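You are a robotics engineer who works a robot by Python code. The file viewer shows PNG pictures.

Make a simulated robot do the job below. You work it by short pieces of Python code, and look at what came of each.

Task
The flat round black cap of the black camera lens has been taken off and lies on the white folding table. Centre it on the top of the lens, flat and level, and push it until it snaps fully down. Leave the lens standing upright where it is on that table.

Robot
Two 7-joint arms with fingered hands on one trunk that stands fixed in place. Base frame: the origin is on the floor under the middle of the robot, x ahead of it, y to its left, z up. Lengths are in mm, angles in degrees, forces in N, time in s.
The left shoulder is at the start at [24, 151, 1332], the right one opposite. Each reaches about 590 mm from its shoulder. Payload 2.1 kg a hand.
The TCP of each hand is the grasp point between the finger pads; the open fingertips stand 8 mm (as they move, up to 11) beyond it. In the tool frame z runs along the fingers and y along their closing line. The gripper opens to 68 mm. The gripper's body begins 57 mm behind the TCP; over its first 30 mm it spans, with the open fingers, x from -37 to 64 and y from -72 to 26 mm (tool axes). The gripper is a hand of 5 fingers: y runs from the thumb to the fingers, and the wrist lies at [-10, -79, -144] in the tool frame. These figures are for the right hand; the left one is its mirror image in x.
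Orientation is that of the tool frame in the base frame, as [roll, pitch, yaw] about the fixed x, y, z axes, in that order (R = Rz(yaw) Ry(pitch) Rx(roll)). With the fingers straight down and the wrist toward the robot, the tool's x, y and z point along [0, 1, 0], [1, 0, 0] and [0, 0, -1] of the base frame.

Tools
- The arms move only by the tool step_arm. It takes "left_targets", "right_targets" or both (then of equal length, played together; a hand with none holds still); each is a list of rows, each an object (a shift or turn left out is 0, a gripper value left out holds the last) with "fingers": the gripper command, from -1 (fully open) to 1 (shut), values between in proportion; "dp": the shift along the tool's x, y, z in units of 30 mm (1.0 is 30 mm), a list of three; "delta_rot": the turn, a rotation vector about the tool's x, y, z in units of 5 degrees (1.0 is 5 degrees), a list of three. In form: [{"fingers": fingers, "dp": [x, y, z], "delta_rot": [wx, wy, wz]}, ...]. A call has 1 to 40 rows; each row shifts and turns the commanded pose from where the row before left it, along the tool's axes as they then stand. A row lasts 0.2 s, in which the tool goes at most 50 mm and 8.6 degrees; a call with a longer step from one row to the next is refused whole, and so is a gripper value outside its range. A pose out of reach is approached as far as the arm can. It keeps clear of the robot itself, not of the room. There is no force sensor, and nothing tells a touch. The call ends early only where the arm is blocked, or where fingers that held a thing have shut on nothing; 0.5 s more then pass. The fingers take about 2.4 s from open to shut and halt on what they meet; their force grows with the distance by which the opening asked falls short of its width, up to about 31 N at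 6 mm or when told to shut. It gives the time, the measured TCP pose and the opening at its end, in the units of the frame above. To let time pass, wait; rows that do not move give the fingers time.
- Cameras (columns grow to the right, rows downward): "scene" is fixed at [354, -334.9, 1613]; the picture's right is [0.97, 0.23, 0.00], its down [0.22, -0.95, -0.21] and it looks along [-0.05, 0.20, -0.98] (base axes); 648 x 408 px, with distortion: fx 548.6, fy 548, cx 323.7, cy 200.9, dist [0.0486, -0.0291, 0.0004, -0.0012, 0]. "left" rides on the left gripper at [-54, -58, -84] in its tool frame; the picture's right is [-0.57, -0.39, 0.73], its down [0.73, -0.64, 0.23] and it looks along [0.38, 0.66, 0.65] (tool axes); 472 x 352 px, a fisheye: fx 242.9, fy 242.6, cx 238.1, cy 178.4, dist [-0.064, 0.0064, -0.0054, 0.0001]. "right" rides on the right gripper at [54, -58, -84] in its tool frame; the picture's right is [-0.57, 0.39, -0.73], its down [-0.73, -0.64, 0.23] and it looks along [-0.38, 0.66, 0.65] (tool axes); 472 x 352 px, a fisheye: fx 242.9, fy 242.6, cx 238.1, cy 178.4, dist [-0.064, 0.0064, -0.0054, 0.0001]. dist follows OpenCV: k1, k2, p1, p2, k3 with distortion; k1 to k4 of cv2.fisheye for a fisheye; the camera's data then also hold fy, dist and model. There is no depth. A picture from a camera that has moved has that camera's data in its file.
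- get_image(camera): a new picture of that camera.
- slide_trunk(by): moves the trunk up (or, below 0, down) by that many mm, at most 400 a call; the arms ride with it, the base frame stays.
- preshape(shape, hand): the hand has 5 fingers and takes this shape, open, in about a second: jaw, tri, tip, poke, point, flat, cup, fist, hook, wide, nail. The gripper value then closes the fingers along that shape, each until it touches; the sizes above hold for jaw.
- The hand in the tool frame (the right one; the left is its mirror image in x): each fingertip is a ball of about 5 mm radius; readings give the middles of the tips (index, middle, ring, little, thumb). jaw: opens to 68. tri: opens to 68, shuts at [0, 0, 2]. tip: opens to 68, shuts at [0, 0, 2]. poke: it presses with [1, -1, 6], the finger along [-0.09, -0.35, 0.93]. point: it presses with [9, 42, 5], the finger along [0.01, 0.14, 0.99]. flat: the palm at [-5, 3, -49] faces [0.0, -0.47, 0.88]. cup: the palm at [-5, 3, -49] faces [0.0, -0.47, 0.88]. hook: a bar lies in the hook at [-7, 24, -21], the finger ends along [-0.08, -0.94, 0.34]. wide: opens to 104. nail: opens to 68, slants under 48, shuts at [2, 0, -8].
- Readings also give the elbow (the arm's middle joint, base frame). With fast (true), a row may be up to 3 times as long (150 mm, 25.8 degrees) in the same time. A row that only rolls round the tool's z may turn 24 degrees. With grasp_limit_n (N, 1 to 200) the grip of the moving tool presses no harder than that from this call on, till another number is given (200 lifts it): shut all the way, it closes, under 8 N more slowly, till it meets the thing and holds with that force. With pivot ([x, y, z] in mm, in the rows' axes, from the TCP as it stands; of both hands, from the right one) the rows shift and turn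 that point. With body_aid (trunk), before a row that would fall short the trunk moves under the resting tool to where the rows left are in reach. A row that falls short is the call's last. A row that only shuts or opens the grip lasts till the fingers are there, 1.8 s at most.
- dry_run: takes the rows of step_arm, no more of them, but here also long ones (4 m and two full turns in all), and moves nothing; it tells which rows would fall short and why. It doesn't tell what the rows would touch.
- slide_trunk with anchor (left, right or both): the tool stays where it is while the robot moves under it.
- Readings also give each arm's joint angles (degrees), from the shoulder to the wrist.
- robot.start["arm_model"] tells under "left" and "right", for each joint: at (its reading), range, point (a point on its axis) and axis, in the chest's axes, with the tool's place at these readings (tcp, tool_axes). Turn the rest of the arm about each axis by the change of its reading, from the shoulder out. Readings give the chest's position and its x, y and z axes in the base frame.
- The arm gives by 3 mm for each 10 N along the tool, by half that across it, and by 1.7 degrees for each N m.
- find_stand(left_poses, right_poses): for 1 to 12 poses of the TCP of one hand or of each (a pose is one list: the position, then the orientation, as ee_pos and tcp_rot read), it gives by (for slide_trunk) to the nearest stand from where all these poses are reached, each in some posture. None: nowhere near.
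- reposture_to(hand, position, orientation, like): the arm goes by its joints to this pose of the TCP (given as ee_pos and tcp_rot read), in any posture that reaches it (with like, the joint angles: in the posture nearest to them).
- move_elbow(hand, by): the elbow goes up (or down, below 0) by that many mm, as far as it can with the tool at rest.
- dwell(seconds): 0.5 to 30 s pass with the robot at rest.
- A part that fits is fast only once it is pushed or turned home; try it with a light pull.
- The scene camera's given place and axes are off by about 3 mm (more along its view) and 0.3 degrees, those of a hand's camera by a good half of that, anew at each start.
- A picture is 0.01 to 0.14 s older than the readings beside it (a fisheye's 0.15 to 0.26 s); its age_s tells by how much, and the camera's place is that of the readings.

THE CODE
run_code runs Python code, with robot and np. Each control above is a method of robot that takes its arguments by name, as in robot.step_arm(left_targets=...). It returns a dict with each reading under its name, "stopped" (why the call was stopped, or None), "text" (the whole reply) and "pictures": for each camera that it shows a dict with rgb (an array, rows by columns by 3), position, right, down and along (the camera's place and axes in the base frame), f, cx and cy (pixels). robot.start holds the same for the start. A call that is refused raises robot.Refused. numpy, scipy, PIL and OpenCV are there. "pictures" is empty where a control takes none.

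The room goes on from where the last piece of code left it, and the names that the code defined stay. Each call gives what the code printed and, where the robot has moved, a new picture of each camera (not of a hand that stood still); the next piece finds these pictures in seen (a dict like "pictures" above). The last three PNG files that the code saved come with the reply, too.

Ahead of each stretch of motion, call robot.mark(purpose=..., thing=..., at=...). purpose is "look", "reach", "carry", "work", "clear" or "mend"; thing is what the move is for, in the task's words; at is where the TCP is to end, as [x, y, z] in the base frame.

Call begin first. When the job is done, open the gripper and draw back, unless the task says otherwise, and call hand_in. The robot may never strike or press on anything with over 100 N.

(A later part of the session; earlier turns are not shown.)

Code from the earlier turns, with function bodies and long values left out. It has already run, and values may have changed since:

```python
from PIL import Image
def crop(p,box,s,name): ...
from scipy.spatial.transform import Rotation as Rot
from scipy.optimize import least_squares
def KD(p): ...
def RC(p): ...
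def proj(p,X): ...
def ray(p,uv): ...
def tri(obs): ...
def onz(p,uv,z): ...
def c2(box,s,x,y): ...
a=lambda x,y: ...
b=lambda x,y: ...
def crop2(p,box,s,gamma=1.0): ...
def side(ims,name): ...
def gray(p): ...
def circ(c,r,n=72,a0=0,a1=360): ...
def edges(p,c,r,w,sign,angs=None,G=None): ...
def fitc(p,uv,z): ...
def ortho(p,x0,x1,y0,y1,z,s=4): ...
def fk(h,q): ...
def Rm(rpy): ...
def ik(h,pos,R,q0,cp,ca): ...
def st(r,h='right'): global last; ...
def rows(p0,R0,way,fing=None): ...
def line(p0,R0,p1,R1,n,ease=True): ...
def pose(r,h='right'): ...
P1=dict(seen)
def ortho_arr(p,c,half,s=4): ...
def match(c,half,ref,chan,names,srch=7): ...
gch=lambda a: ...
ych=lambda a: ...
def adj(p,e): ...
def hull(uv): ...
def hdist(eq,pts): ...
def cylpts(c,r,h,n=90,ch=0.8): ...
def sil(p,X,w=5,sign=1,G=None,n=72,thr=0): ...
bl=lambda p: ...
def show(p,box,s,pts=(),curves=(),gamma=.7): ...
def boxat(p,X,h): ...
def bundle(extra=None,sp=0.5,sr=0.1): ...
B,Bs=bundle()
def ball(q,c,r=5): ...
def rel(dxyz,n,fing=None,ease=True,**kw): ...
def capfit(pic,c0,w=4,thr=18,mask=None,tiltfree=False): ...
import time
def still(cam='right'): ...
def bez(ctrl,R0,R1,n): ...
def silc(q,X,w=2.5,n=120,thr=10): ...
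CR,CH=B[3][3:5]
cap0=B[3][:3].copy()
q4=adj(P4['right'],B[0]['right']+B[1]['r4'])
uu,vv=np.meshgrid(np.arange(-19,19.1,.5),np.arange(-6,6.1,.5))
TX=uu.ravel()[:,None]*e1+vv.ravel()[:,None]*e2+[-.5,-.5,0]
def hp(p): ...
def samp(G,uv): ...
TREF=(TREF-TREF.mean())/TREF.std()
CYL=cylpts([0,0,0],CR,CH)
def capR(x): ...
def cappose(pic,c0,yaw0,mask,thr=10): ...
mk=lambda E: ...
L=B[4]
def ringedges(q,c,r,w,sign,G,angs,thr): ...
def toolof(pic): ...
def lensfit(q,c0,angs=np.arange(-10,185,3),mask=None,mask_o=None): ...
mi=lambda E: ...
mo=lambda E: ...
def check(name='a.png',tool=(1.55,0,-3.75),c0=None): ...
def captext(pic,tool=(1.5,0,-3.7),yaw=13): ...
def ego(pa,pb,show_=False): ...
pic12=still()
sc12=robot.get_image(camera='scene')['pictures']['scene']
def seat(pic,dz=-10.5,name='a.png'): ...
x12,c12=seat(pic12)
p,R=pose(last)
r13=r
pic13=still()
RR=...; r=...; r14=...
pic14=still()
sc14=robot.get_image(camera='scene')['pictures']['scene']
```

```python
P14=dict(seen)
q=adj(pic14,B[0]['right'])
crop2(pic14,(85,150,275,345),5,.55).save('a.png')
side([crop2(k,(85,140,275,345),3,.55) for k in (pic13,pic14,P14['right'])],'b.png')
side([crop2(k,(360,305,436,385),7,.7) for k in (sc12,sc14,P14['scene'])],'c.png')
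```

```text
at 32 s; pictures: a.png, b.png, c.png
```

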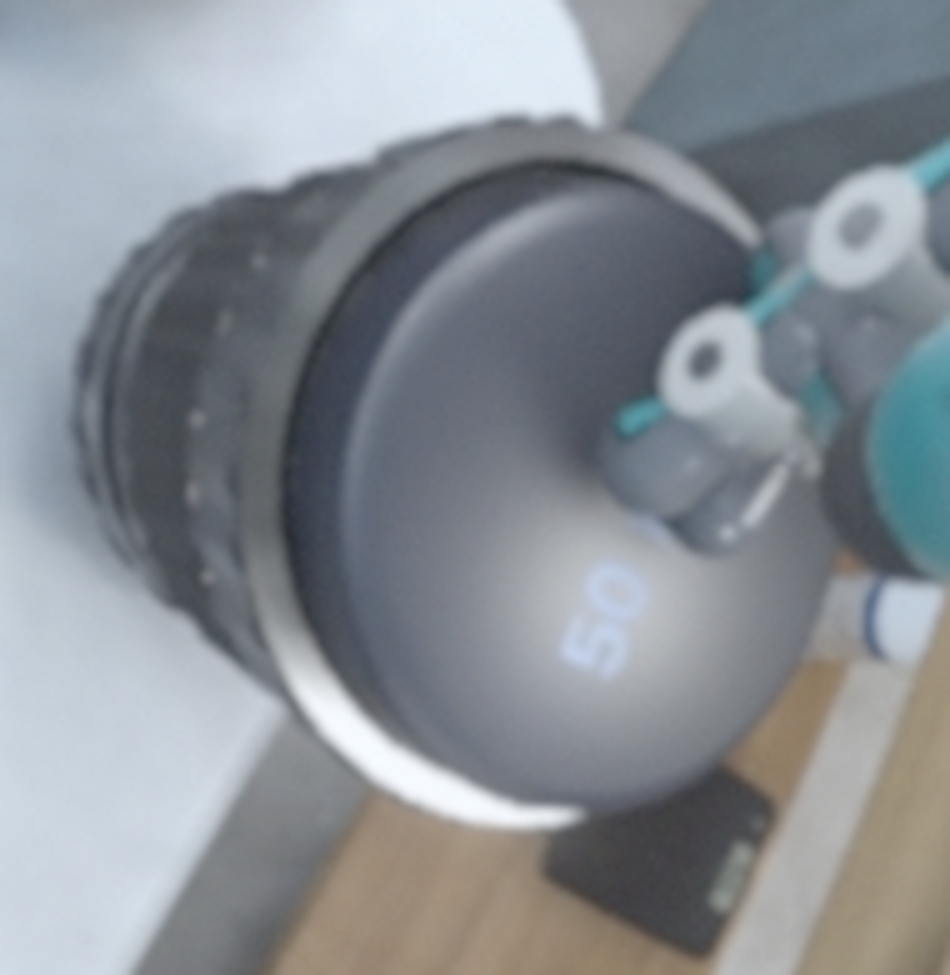

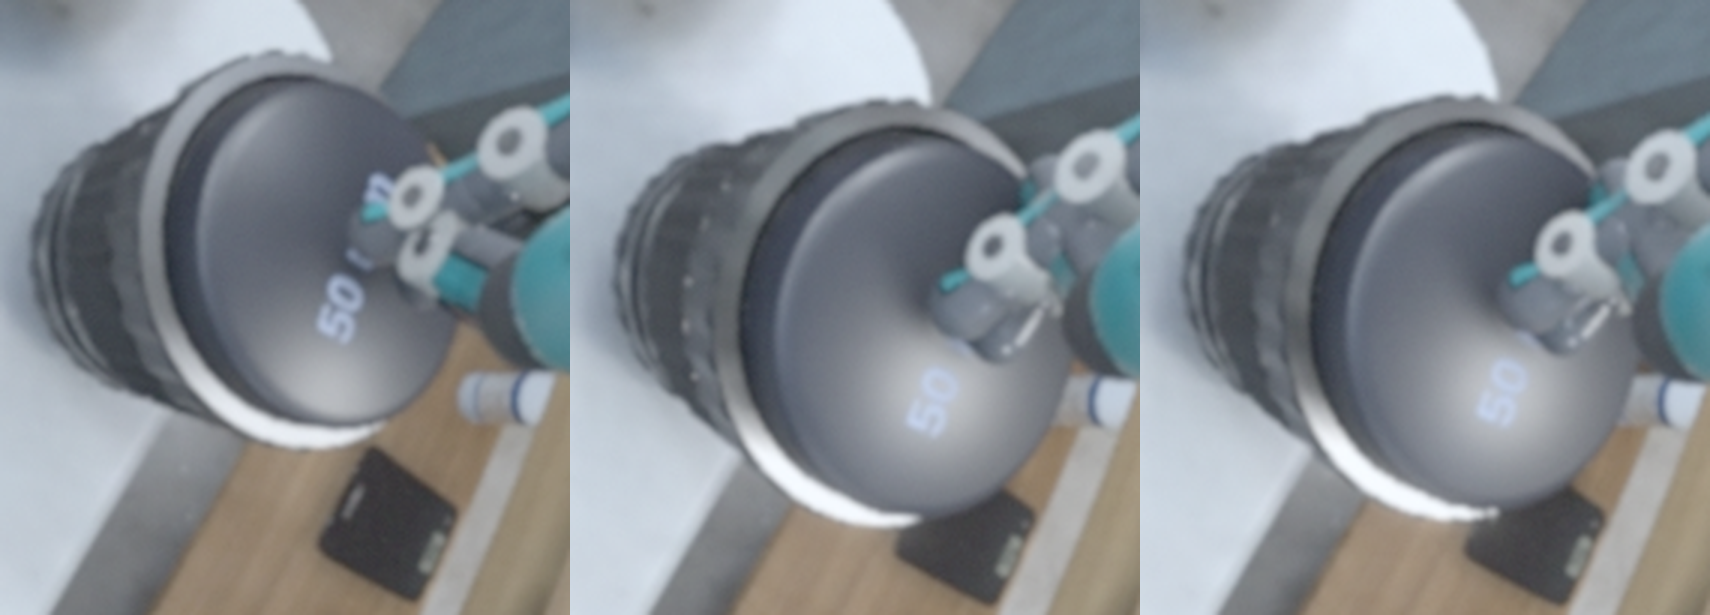

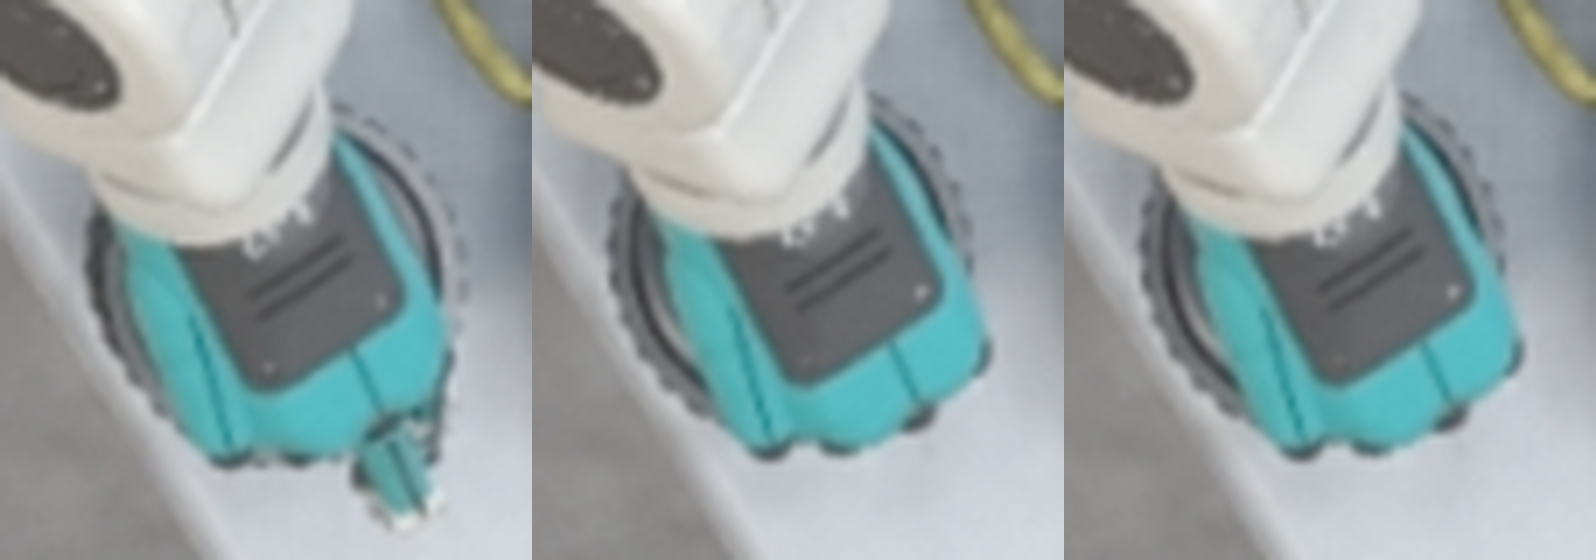

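```python
robot.mark(purpose='mend',thing='camera lens',at=[468,-351,830])
p,R=pose(last)
way=line(p,R,p+[1.0,-0.5,14],R,14,ease=False)
way+=line(way[-1][0],R,way[-1][0]+[0,0,5],R,3,ease=False)
r=robot.step_arm(right_targets=rows(p,R,way,1)); st(r); r15=r
time.sleep(0.6)
pic15=still(); sc15=robot.get_image(camera='scene')['pictures']['scene']
side([crop2(k,(85,140,275,345),4,.55) for k in (pic13,pic15)],'b.png')
side([crop2(k,(360,305,436,385),7,.7) for k in (sc12,sc15)],'c.png')
```

```text
t 35.7 stopped None
  right ee_pos [470.8, -348.9, 829.1]
  right tcp_rot [178.5, 3.1, 45.0]
  right finger_gap 4.7
  right fingertips [[7.5, 1.3, 1.4], [-7.9, -2.2, 0.2], [-16.0, -5.2, -37.3], [-24.1, -6.2, -41.0], [-0.7, 0.0, -5.1]]
  right joint angles [58.4, 26.1, -1.5, 63.0, -3.2, -83.2, 28.8]
  right elbow [215.8, -243.6, 910.0]
  chest [34.8, -1.0, 1017.8]
at 36 s; pictures: scene, right, b.png, c.png
```

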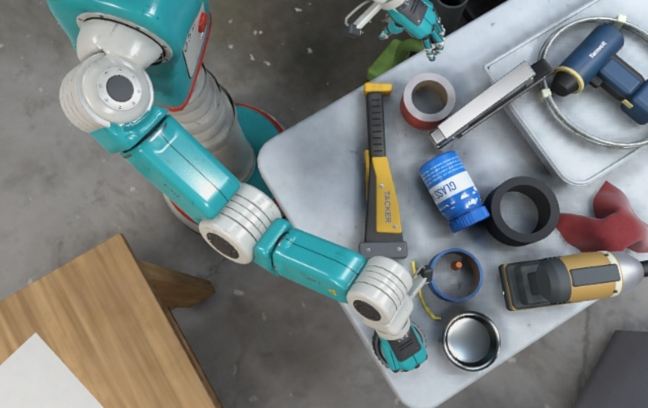

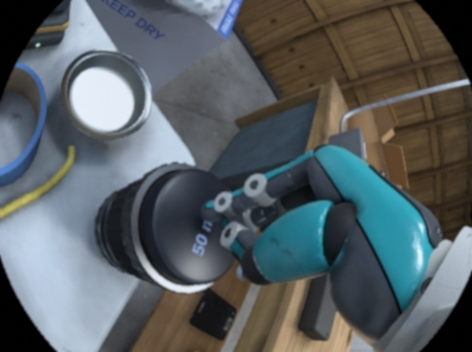

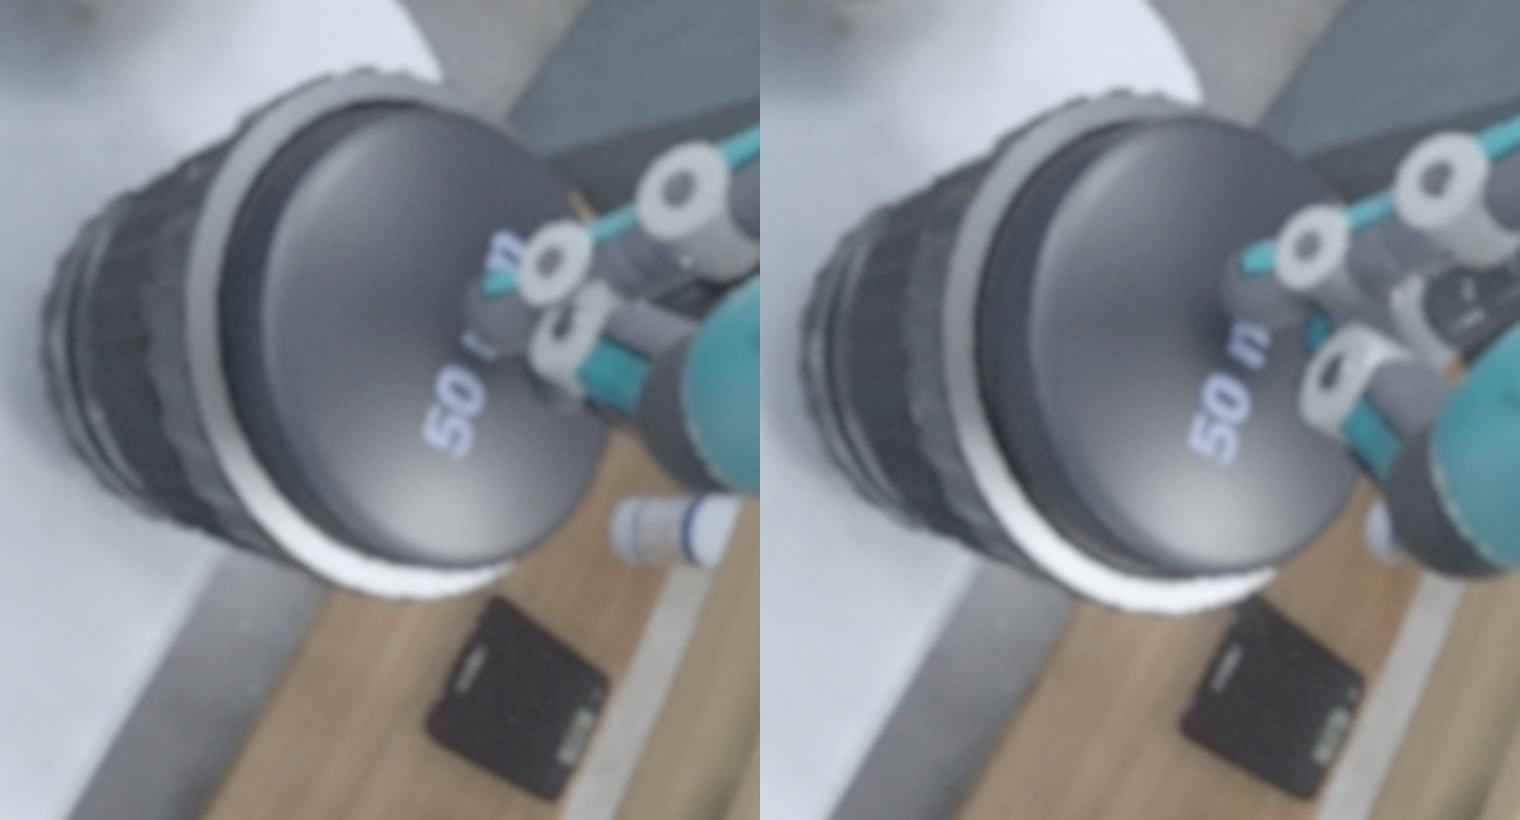

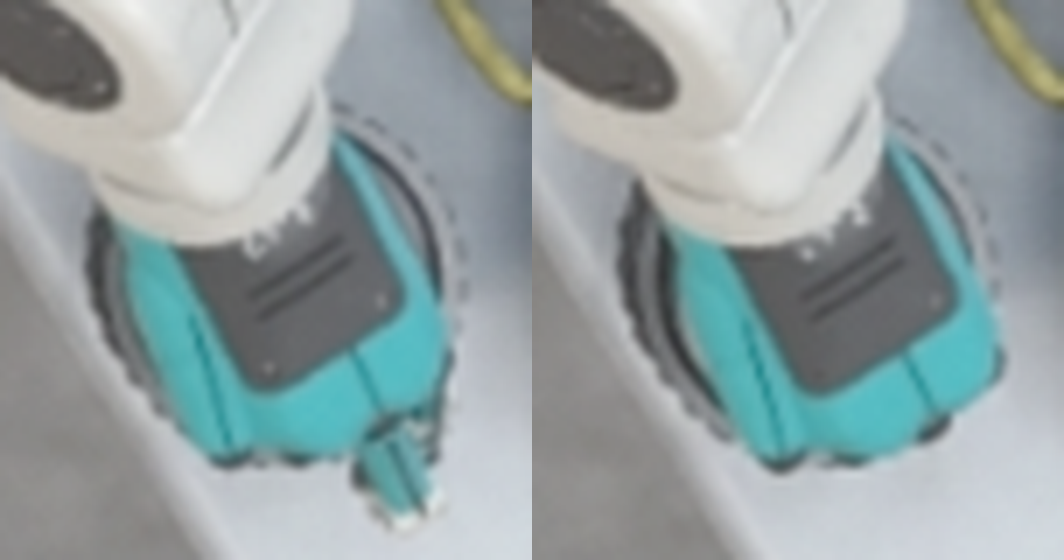

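```python
# calibrate the near top edge of the cap on the picture where it lay on the table
En=ringedges(q4,cap0,CR,3,-1,np.log(gray(q4)+10)*50,np.arange(20,150,3),2.5)
s=least_squares(lambda v:hdist(hull(proj(q4,circ(cap0+[0,0,v[0]],CR,180))),En),[0.],loss='soft_l1',f_scale=.3); DZN=s.x[0]; print(DZN,np.std(s.fun),len(En))
M50=(uu.ravel()<-3)
def seat2(pic,cl0,mask,name='a.png',tm=M50,yaw=13.7):
    q=adj(pic,B[0]['right']); G=hp(q); u0=proj(q,cl0)[0]
    c,EE=lensfit(q,cl0,angs=np.arange(-12,175,2),mask=lambda E:mask(E),mask_o=lambda E:mask(E)&(E[:,1]>u0[1]-38))
    T_=TX[tm]; ref=TREF[tm]; ref=(ref-ref.mean())/ref.std()
    def ft(x):
        v=samp(G,proj(q,x[:3]+T_@capR(x).T)); return ((v-v.mean())/v.std()-ref)*.5
    best=min((np.sum(ft(np.r_[c+np.array([dx,dy,9]),0,0,yaw+da])**2),dx,dy,da) for dx in np.arange(-4,4.1,1) for dy in np.arange(-4,6.1,1) for da in (-6,-3,0,3,6))
    x=np.r_[c+np.array([best[1],best[2],9]),0,0,yaw+best[3]]
    for it in range(3):
        E=silc(q,x[:3]+CYL@capR(x).T,thr=5); E=E[mask(E)&(E[:,0]>proj(q,x[:3])[0,0]+8)]
        En=ringedges(q,x[:3]+[0,0,DZN],CR,3,-1,np.log(gray(q)+10)*50,np.arange(30,165,3),2.5); En=En[mask(En)]
        def f(x): return np.r_[ft(x),(hdist(hull(proj(q,x[:3]+CYL@capR(x).T)),E)-B[5][2])/.3,hdist(hull(proj(q,x[:3]+circ([0,0,DZN],CR,180)@capR(x).T)),En)/.4]
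        s=least_squares(lambda d:f(x+np.r_[d[:3],0,0,d[3]]),np.zeros(4),loss='soft_l1'); x=x+np.r_[s.x[:3],0,0,s.x[3]]
    s=least_squares(lambda d:f(x+d),np.zeros(6),loss='soft_l1')
    print('  cap-lens',x[:3]-c,'yaw',x[5].round(1),'| free tilt',(x+s.x)[:3]-c,(x+s.x)[3:5],' lens-tcp',c-toolof(pic)[0])
    u=np.round(proj(q,c)[0]).astype(int)
    if name: show(q,(u[0]-70,u[1]-72,u[0]+70,u[1]+78),7,np.r_[E,EE,En],[],.5).save(name)
    return x,c
m12=lambda E:~((E[:,1]>255)&(E[:,0]>170))
_=seat2(pic12,c12,m12,None)
m13=lambda E:~((E[:,0]>218)&(E[:,1]>183)&(E[:,1]<256))
_=seat2(pic13,c12,m13,None)
x15,c15=seat2(pic15,toolof(pic15)[0]+[-2,-1,-22],m13)
```

```text
0.25664172586981193 0.706637730171898 40
  lens [ 467.98 -350.36  808.41   36.22] 0.16 79 45 sd [0.04 0.08 0.16 0.04]
  cap-lens [-1.59  1.3   9.38] yaw 14.6 | free tilt [-1.53  0.6   8.45] [-0.88  0.84]  lens-tcp [  1.99   0.18 -19.86]
  lens [ 468.23 -351.09  807.58   36.25] 0.21 94 58 sd [0.03 0.06 0.12 0.04]
  cap-lens [-1.65  1.54  9.94] yaw 13.6 | free tilt [-1.63  0.24  8.38] [-2.25  1.  ]  lens-tcp [  2.09  -0.55 -20.7 ]
  lens [ 467.71 -350.85  808.67   36.31] 0.34 92 57 sd [0.03 0.07 0.15 0.04]
  cap-lens [ 0.06  0.58 11.11] yaw 15.0 | free tilt [-0.03 -0.99  9.6 ] [-3.25 -0.18]  lens-tcp [ -0.49  -0.78 -22.43]
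at 36 s; pictures: a.png
```

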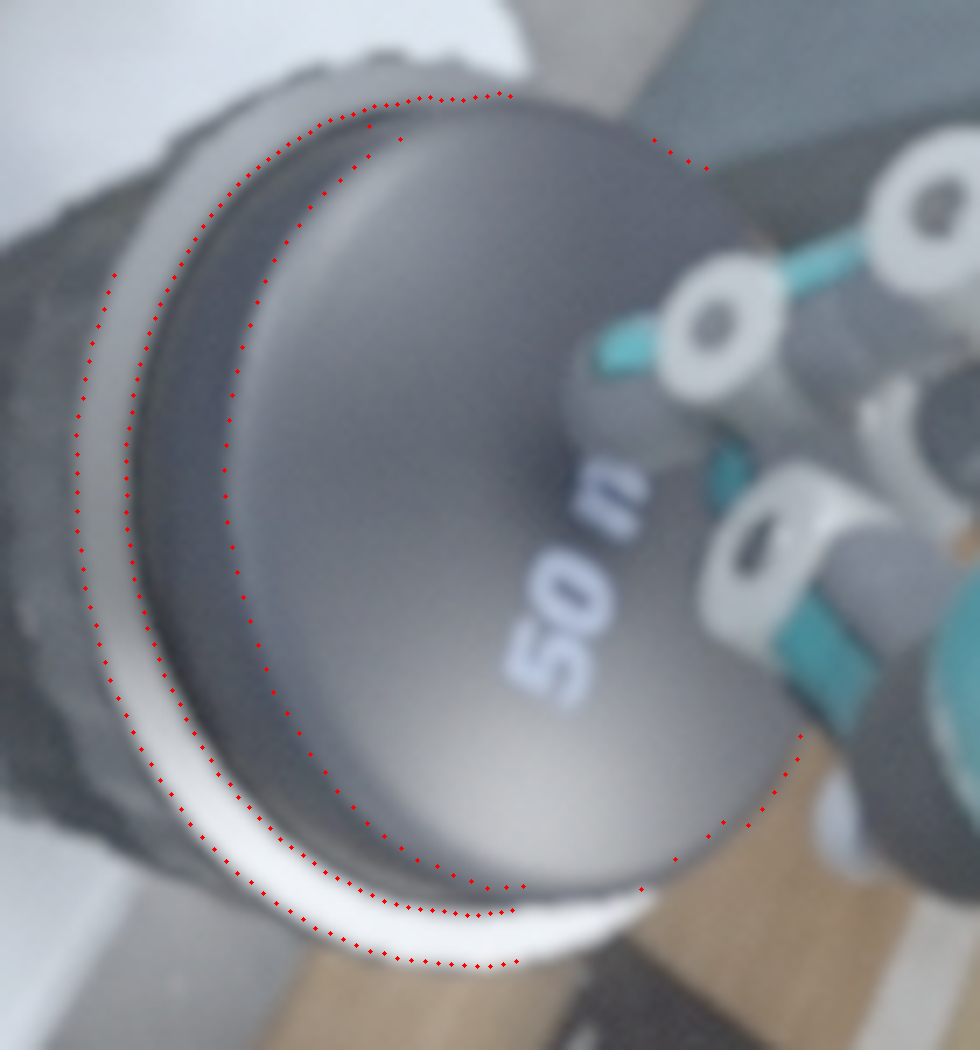

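```python
robot.mark(purpose='work',thing='lens cap',at=[468,-351,808])
r=robot.preshape(shape='fist',hand='right'); st(r); r16=r
pic16=still(); sc16=robot.get_image(camera='scene')['pictures']['scene']
q=adj(pic16,B[0]['right']); p,R=toolof(pic16)
T=p+np.array(r['right_fingertips'])@R.T
show(q,(130,120,360,320),5,proj(q,T),[],.6).save('a.png')
crop2(sc16,(360,305,446,391),10,.7).save('b.png')
for rr in (r13,r14,r15): print(rr['chest position'],rr['chest axes'],fk('right',rr['right_joint angles'])[0])
```

```text
t 37.3 stopped None
  right ee_pos [470.8, -349.0, 829.1]
  right tcp_rot [178.5, 3.1, 45.0]
  right finger_gap 0.0
  right fingertips [[2.4, -3.7, -34.8], [-7.0, -4.3, -37.1], [-16.1, -6.3, -38.8], [-24.5, -6.9, -39.8], [12.4, 13.1, -12.9]]
  right joint angles [58.4, 26.1, -1.4, 63.0, -3.2, -83.1, 28.8]
  right elbow [215.8, -243.6, 910.0]
  chest [34.8, -1.0, 1017.8]
[34.5, -1.1, 1016.6] [[0.9906, 0.0001, -0.1369], [0.0, 1.0, 0.001], [0.1369, -0.001, 0.9906]] [ 452.34 -347.4  -127.3 ]
[33.9, 1.2, 1017.9] [[0.9909, -0.0001, -0.1346], [0.0, 1.0, -0.0008], [0.1346, 0.0008, 0.9909]] [ 457.57 -347.19 -137.36]
[34.8, -1.0, 1017.8] [[0.9906, 0.0001, -0.1369], [0.0, 1.0, 0.001], [0.1369, -0.001, 0.9906]] [ 454.51 -347.43 -123.73]
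at 37 s; pictures: scene, right, a.png, b.png
```

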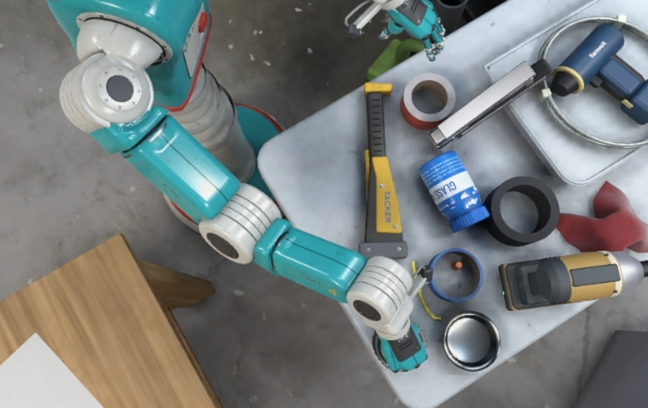

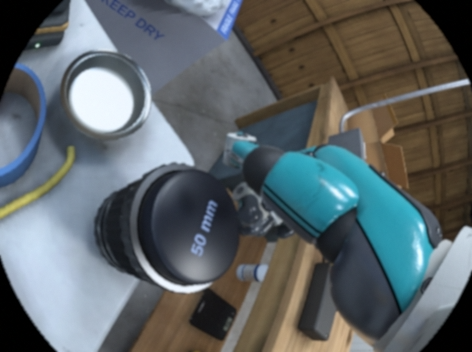

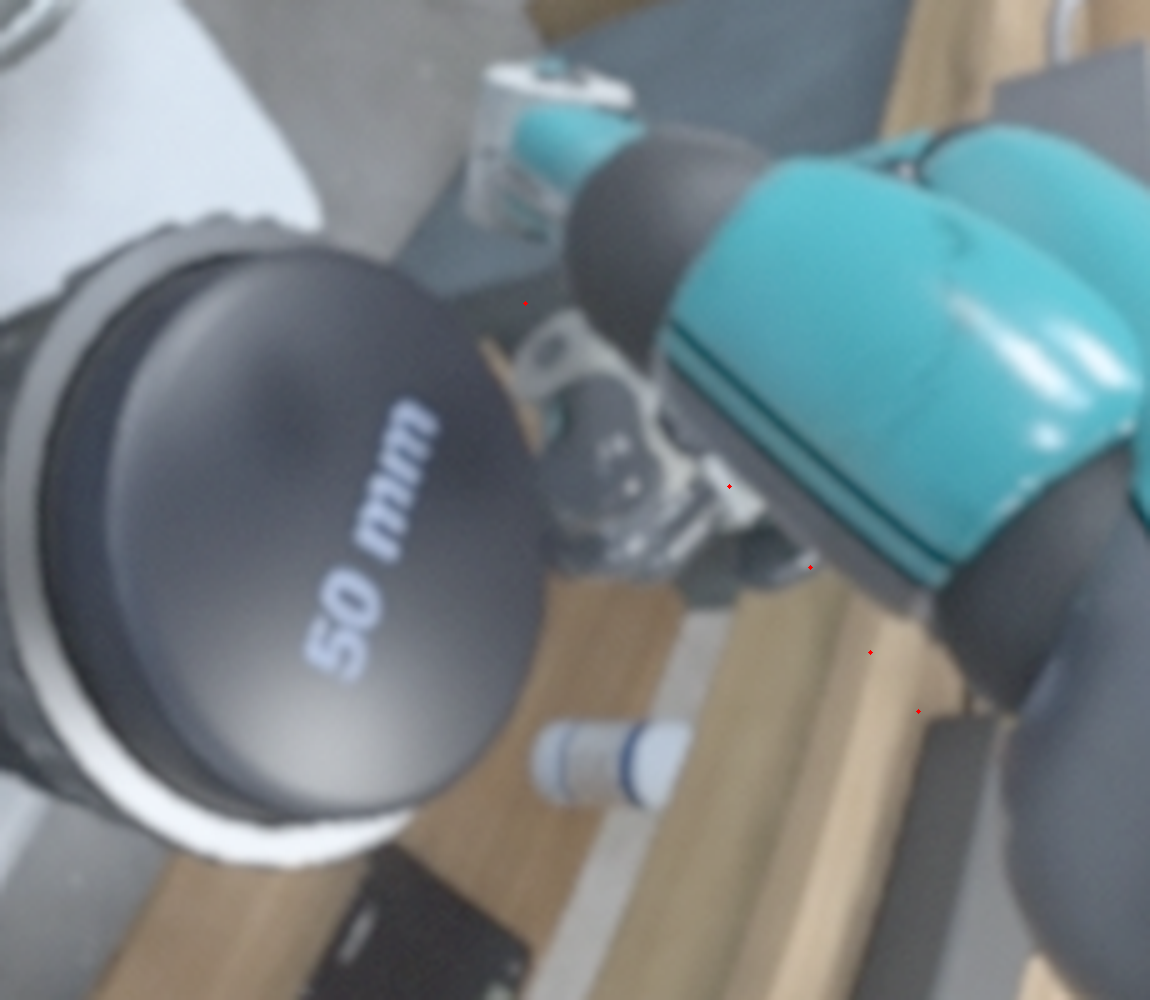

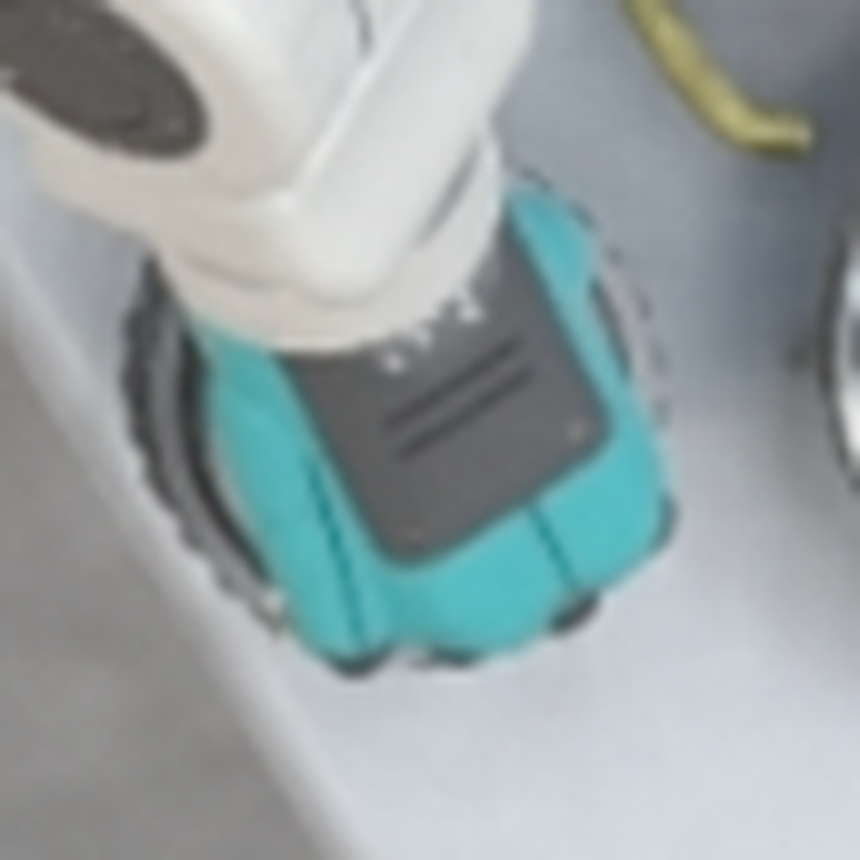

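```python
d=robot.dry_run(right_targets=[{'dp':[0,0,0.5]}]); print(d['text'])
m16=lambda E:~((E[:,0]>232)&(E[:,1]>185)&(E[:,1]<238))
x16,c16=seat2(pic16,c15,m16,'b.png',tm=np.ones(len(TX),bool))
_=seat2(pic12,c12,m12,None,tm=np.ones(len(TX),bool))
pic=still()
crop2(pic,(205,120,335,260),8,.5).save('a.png')
q=adj(pic,B[0]['right']); p,R=toolof(pic)
def toolray(uv,xs):
    d=R.T@ray(q,uv)[0]; o=R.T@(q['position']-p); return [ (o+d*(x-o[0])/d[0]).round(1).tolist() for x in xs]
for n,uv in (('bracketA',(239.5,190)),('thumbIP',(240,134)),('ball',(263,168)),('dip?',(276,217))): print(n,toolray(uv,(25,20,15,10,5,0)))
```

```text
every row is in reach
right fingertips at the last pose, as now bent (base frame): [[470.0, -345.0, 851.0], [462.0, -351.0, 851.0], [455.0, -356.0, 855.0], [448.0, -362.0, 856.0], [488.0, -351.0, 829.0]]
  lens [ 467.65 -350.7   807.87   36.26] 0.29 91 59 sd [0.03 0.07 0.14 0.04]
  cap-lens [-0.04  0.66 11.38] yaw 14.7 | free tilt [-0.   -0.31 10.16] [-1.35  1.06]  lens-tcp [ -0.58  -0.61 -23.25]
  lens [ 467.98 -350.36  808.41   36.22] 0.16 79 45 sd [0.04 0.08 0.16 0.04]
  cap-lens [-1.61  1.32  9.38] yaw 15.0 | free tilt [-1.54  0.8   8.72] [-0.67  0.77]  lens-tcp [  1.99   0.18 -19.86]
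bracketA [[25.0, -14.5, -39.8], [20.0, -7.0, -32.1], [15.0, 0.6, -24.3], [10.0, 8.1, -16.6], [5.0, 15.7, -8.9], [0.0, 23.2, -1.1]]
thumbIP [[25.0, 32.0, -16.0], [20.0, 47.7, -4.0], [15.0, 63.3, 7.9], [10.0, 79.0, 19.8], [5.0, 94.7, 31.7], [0.0, 110.4, 43.6]]
ball [[25.0, -6.5, -44.9], [20.0, 2.4, -38.1], [15.0, 11.4, -31.2], [10.0, 20.3, -24.4], [5.0, 29.2, -17.5], [0.0, 38.2, -10.7]]
dip? [[25.0, -27.7, -56.7], [20.0, -22.4, -52.0], [15.0, -17.2, -47.2], [10.0, -11.9, -42.4], [5.0, -6.6, -37.6], [0.0, -1.4, -32.9]]
at 37 s; pictures: scene, b.png, a.png
```

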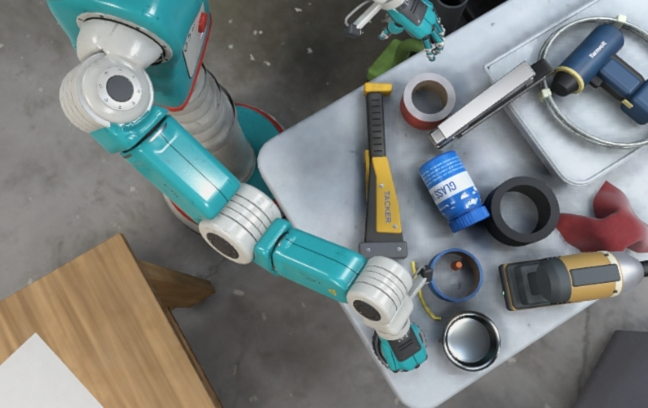

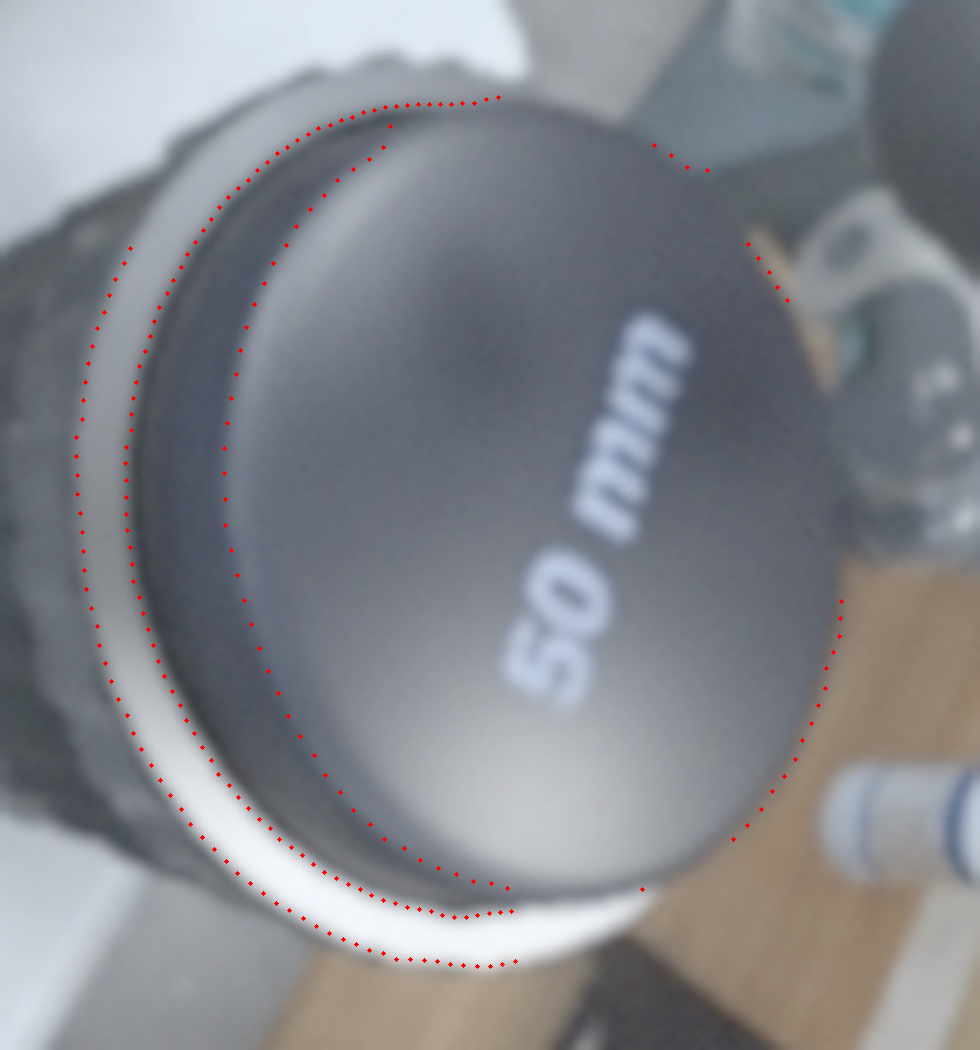

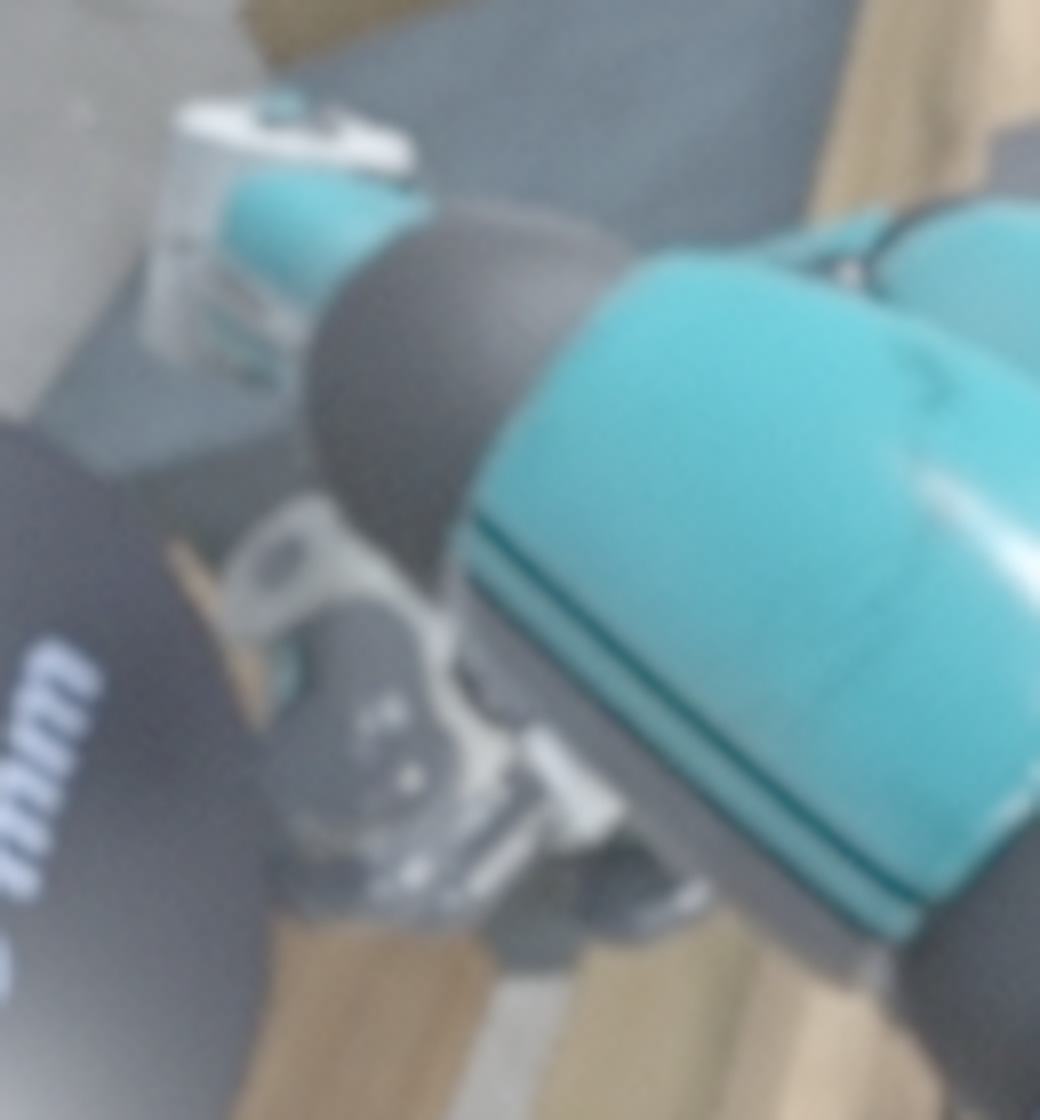

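```python
sc=robot.get_image(camera='scene')['pictures']['scene']; qs=adj(sc,B[0]['scene'])
pt=L[:3]-np.array([-0.55,-0.7,-22.8])   # TCP in the frame of the fitted scene
def w(t): return pt+np.atleast_2d(np.array(t,float))@R.T
box=(365,300,450,385)
cur=[(proj(qs,w(toolray((240,134),(35,30,25,20)))),(255,0,255)),(proj(qs,w(toolray((263,168),(25,20,15)))),(255,255,0)),(proj(qs,w(toolray((239.5,190),(15,10,5)))),(0,255,0))]
side([crop2(sc,box,9,.7),show(qs,box,9,proj(qs,w(r16['right_fingertips'])),cur)],'a.png')
crop2(P1['left'],(100,130,320,320),5,.6).transpose(Image.FLIP_LEFT_RIGHT).save('b.png')
side([crop2(k,(190,120,380,300),4,.55) for k in (pic13,pic)],'c.png')
```

```text
at 37 s; pictures: a.png, b.png, c.png
```

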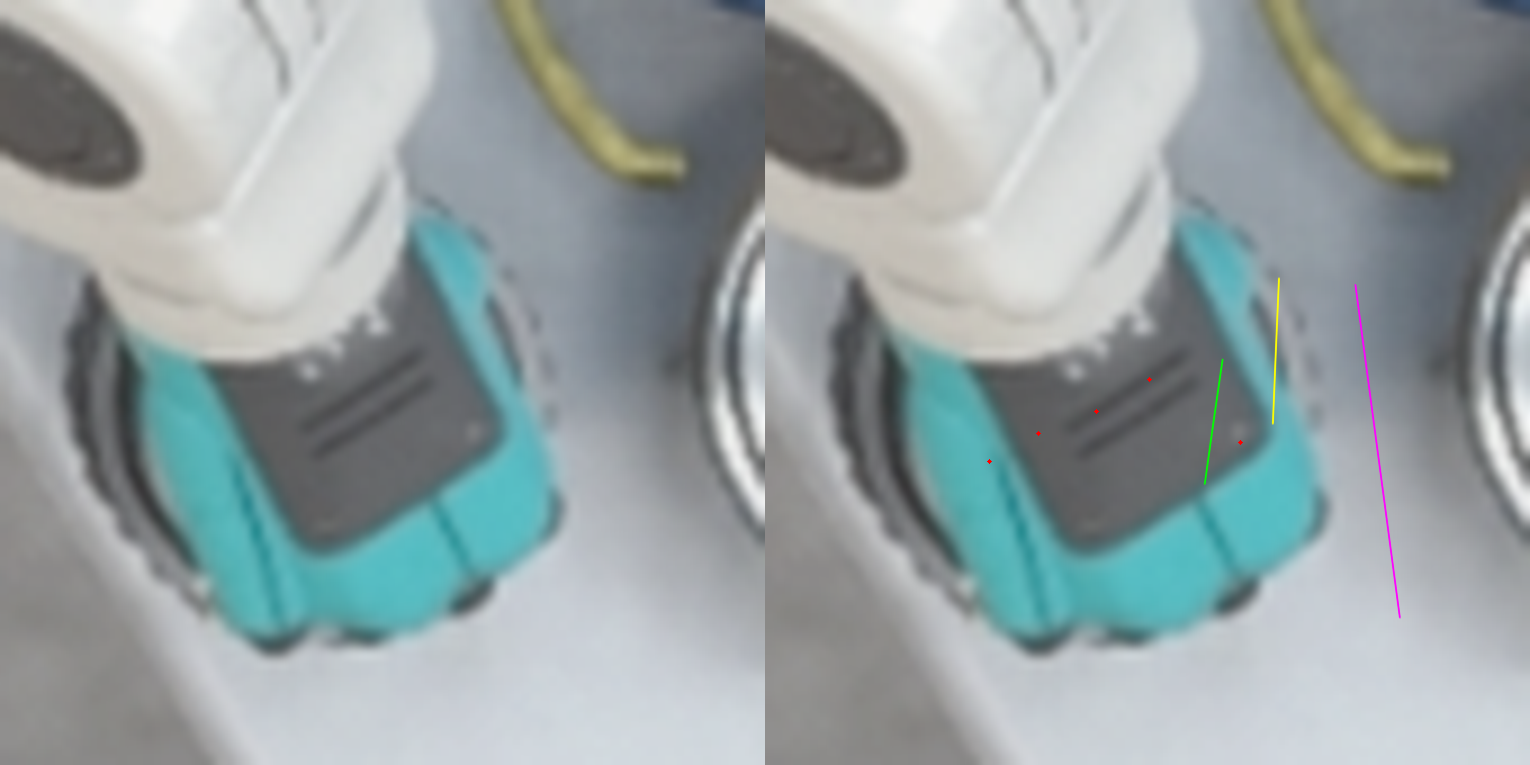

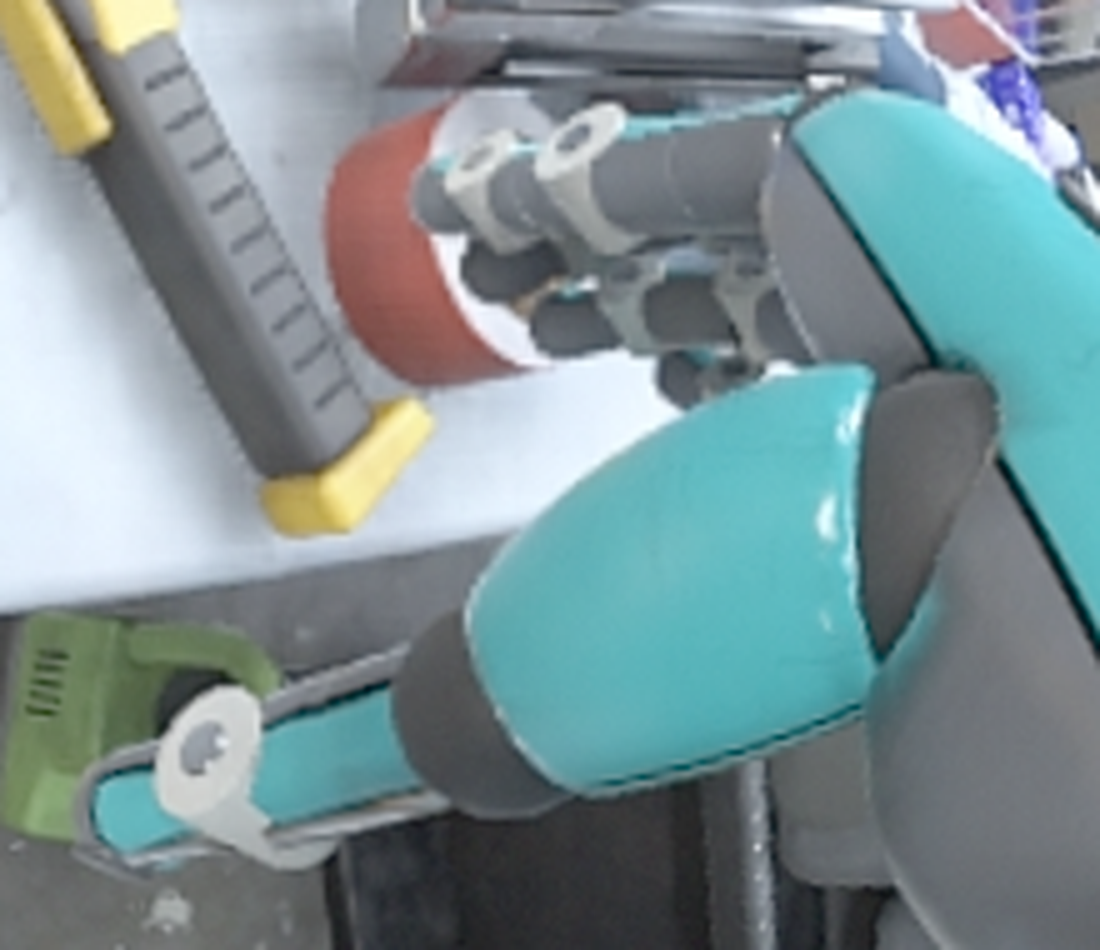

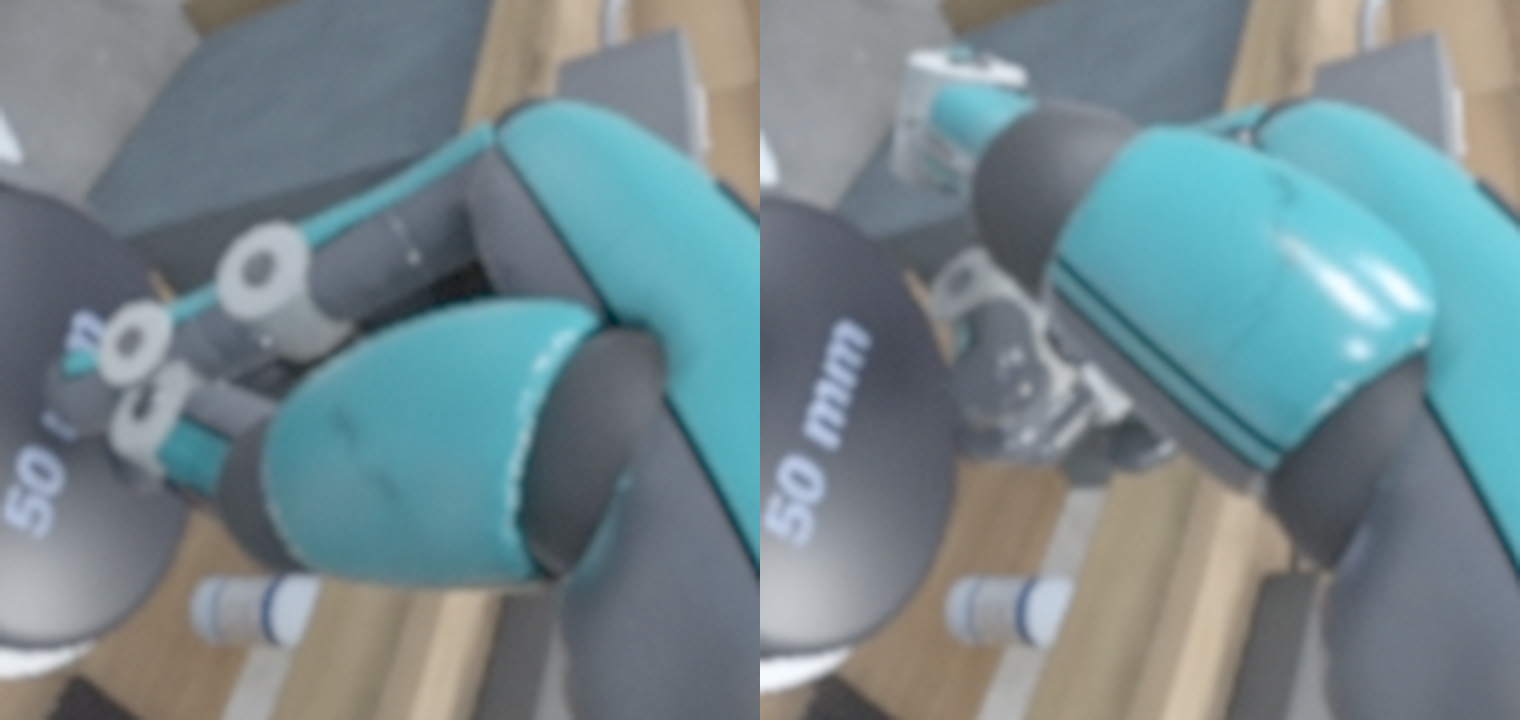

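```python
r=robot.dwell(seconds=0.5); st(r); r17=r
pic17=robot.get_image(camera='right')['pictures']['right']; sc17=robot.get_image(camera='scene')['pictures']['scene']
q=adj(pic17,B[0]['right']); p,R=toolof(pic17)
show(q,(195,130,345,275),7,proj(q,p+np.array(r['right_fingertips'])@R.T),[],.5).save('a.png')
```

```text
t 37.8 stopped None
  right ee_pos [470.8, -349.0, 829.1]
  right tcp_rot [178.5, 3.1, 45.0]
  right finger_gap 0.0
  right fingertips [[2.7, -4.2, -37.7], [-6.0, -4.5, -38.0], [-16.1, -6.1, -41.4], [-24.3, -6.4, -43.6], [13.3, 11.2, -12.8]]
  right joint angles [58.4, 26.1, -1.4, 63.0, -3.2, -83.1, 28.8]
  right elbow [215.8, -243.6, 910.0]
  chest [34.8, -1.0, 1017.8]
at 38 s; pictures: scene, a.png
```

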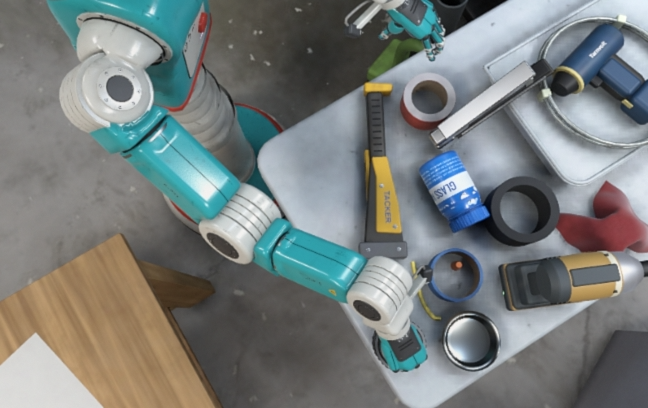

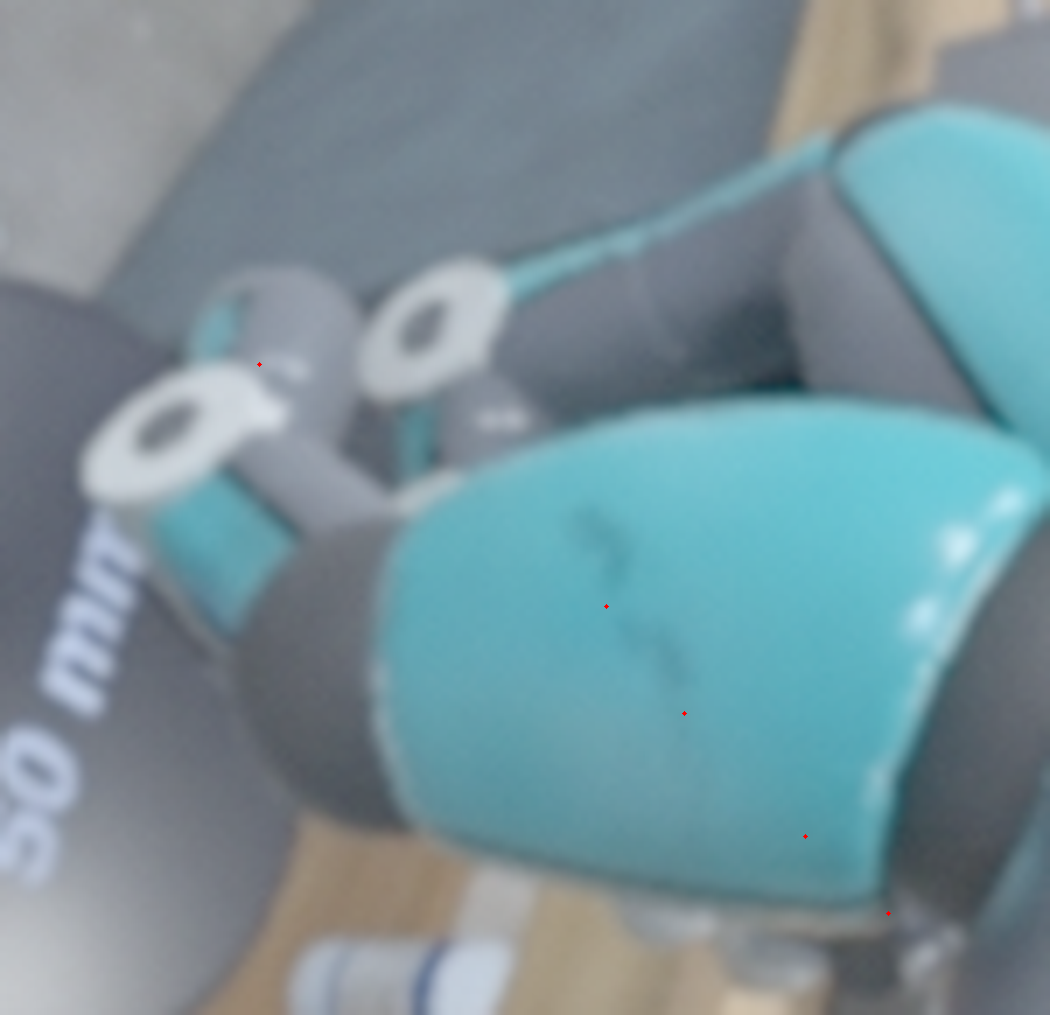

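```python
p,R=pose(last)
lens_now=p+np.array([-0.55,-0.7,-22.8])
Rf=Rm([180,0,45])@Rot.from_rotvec(np.radians([0,8,0])).as_matrix()
K=np.array([0,13,-12.])
pf=lens_now+[0,0,10+6]-Rf@K; print(pf)
way=bez([p,p+(pf-p)*[1,1,.4],pf],R,Rf,8)
RR=rows(p,R,way)+[{}]
d=robot.dry_run(right_targets=RR+rows(pf,Rf,line(pf,Rf,pf-[0,0,22],Rf,2))); print(d['text'])
robot.mark(purpose='work',thing='lens cap',at=(pf-[0,0,10]).round(1).tolist())
if d['text'].startswith('every'):
    r=robot.step_arm(right_targets=RR); st(r); r18=r
    pic18=robot.get_image(camera='right')['pictures']['right']; sc18=robot.get_image(camera='scene')['pictures']['scene']
    side([crop2(pic18,(130,100,310,280),5,.55),crop2(sc18,(360,305,440,385),8,.7)],'a.png')
```

```text
[ 462.24 -339.33  810.42]
every row is in reach
right fingertips at the last pose, as now bent (base frame): [[457.0, -340.0, 827.0], [451.0, -346.0, 826.0], [442.0, -352.0, 828.0], [436.0, -358.0, 830.0], [478.0, -342.0, 804.0]]
t 39.7 stopped None
  right ee_pos [460.7, -341.5, 810.2]
  right tcp_rot [179.9, -7.9, 45.0]
  right finger_gap 0.0
  right fingertips [[2.7, -4.2, -37.7], [-6.0, -4.5, -38.0], [-16.1, -6.1, -41.4], [-24.3, -6.4, -43.6], [13.3, 11.2, -12.8]]
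  right joint angles [48.7, 25.8, 6.7, 72.5, 4.1, -80.8, 30.7]
  right elbow [196.3, -248.9, 884.4]
  chest [34.7, -1.1, 1017.8]
at 40 s; pictures: scene, right, a.png
```

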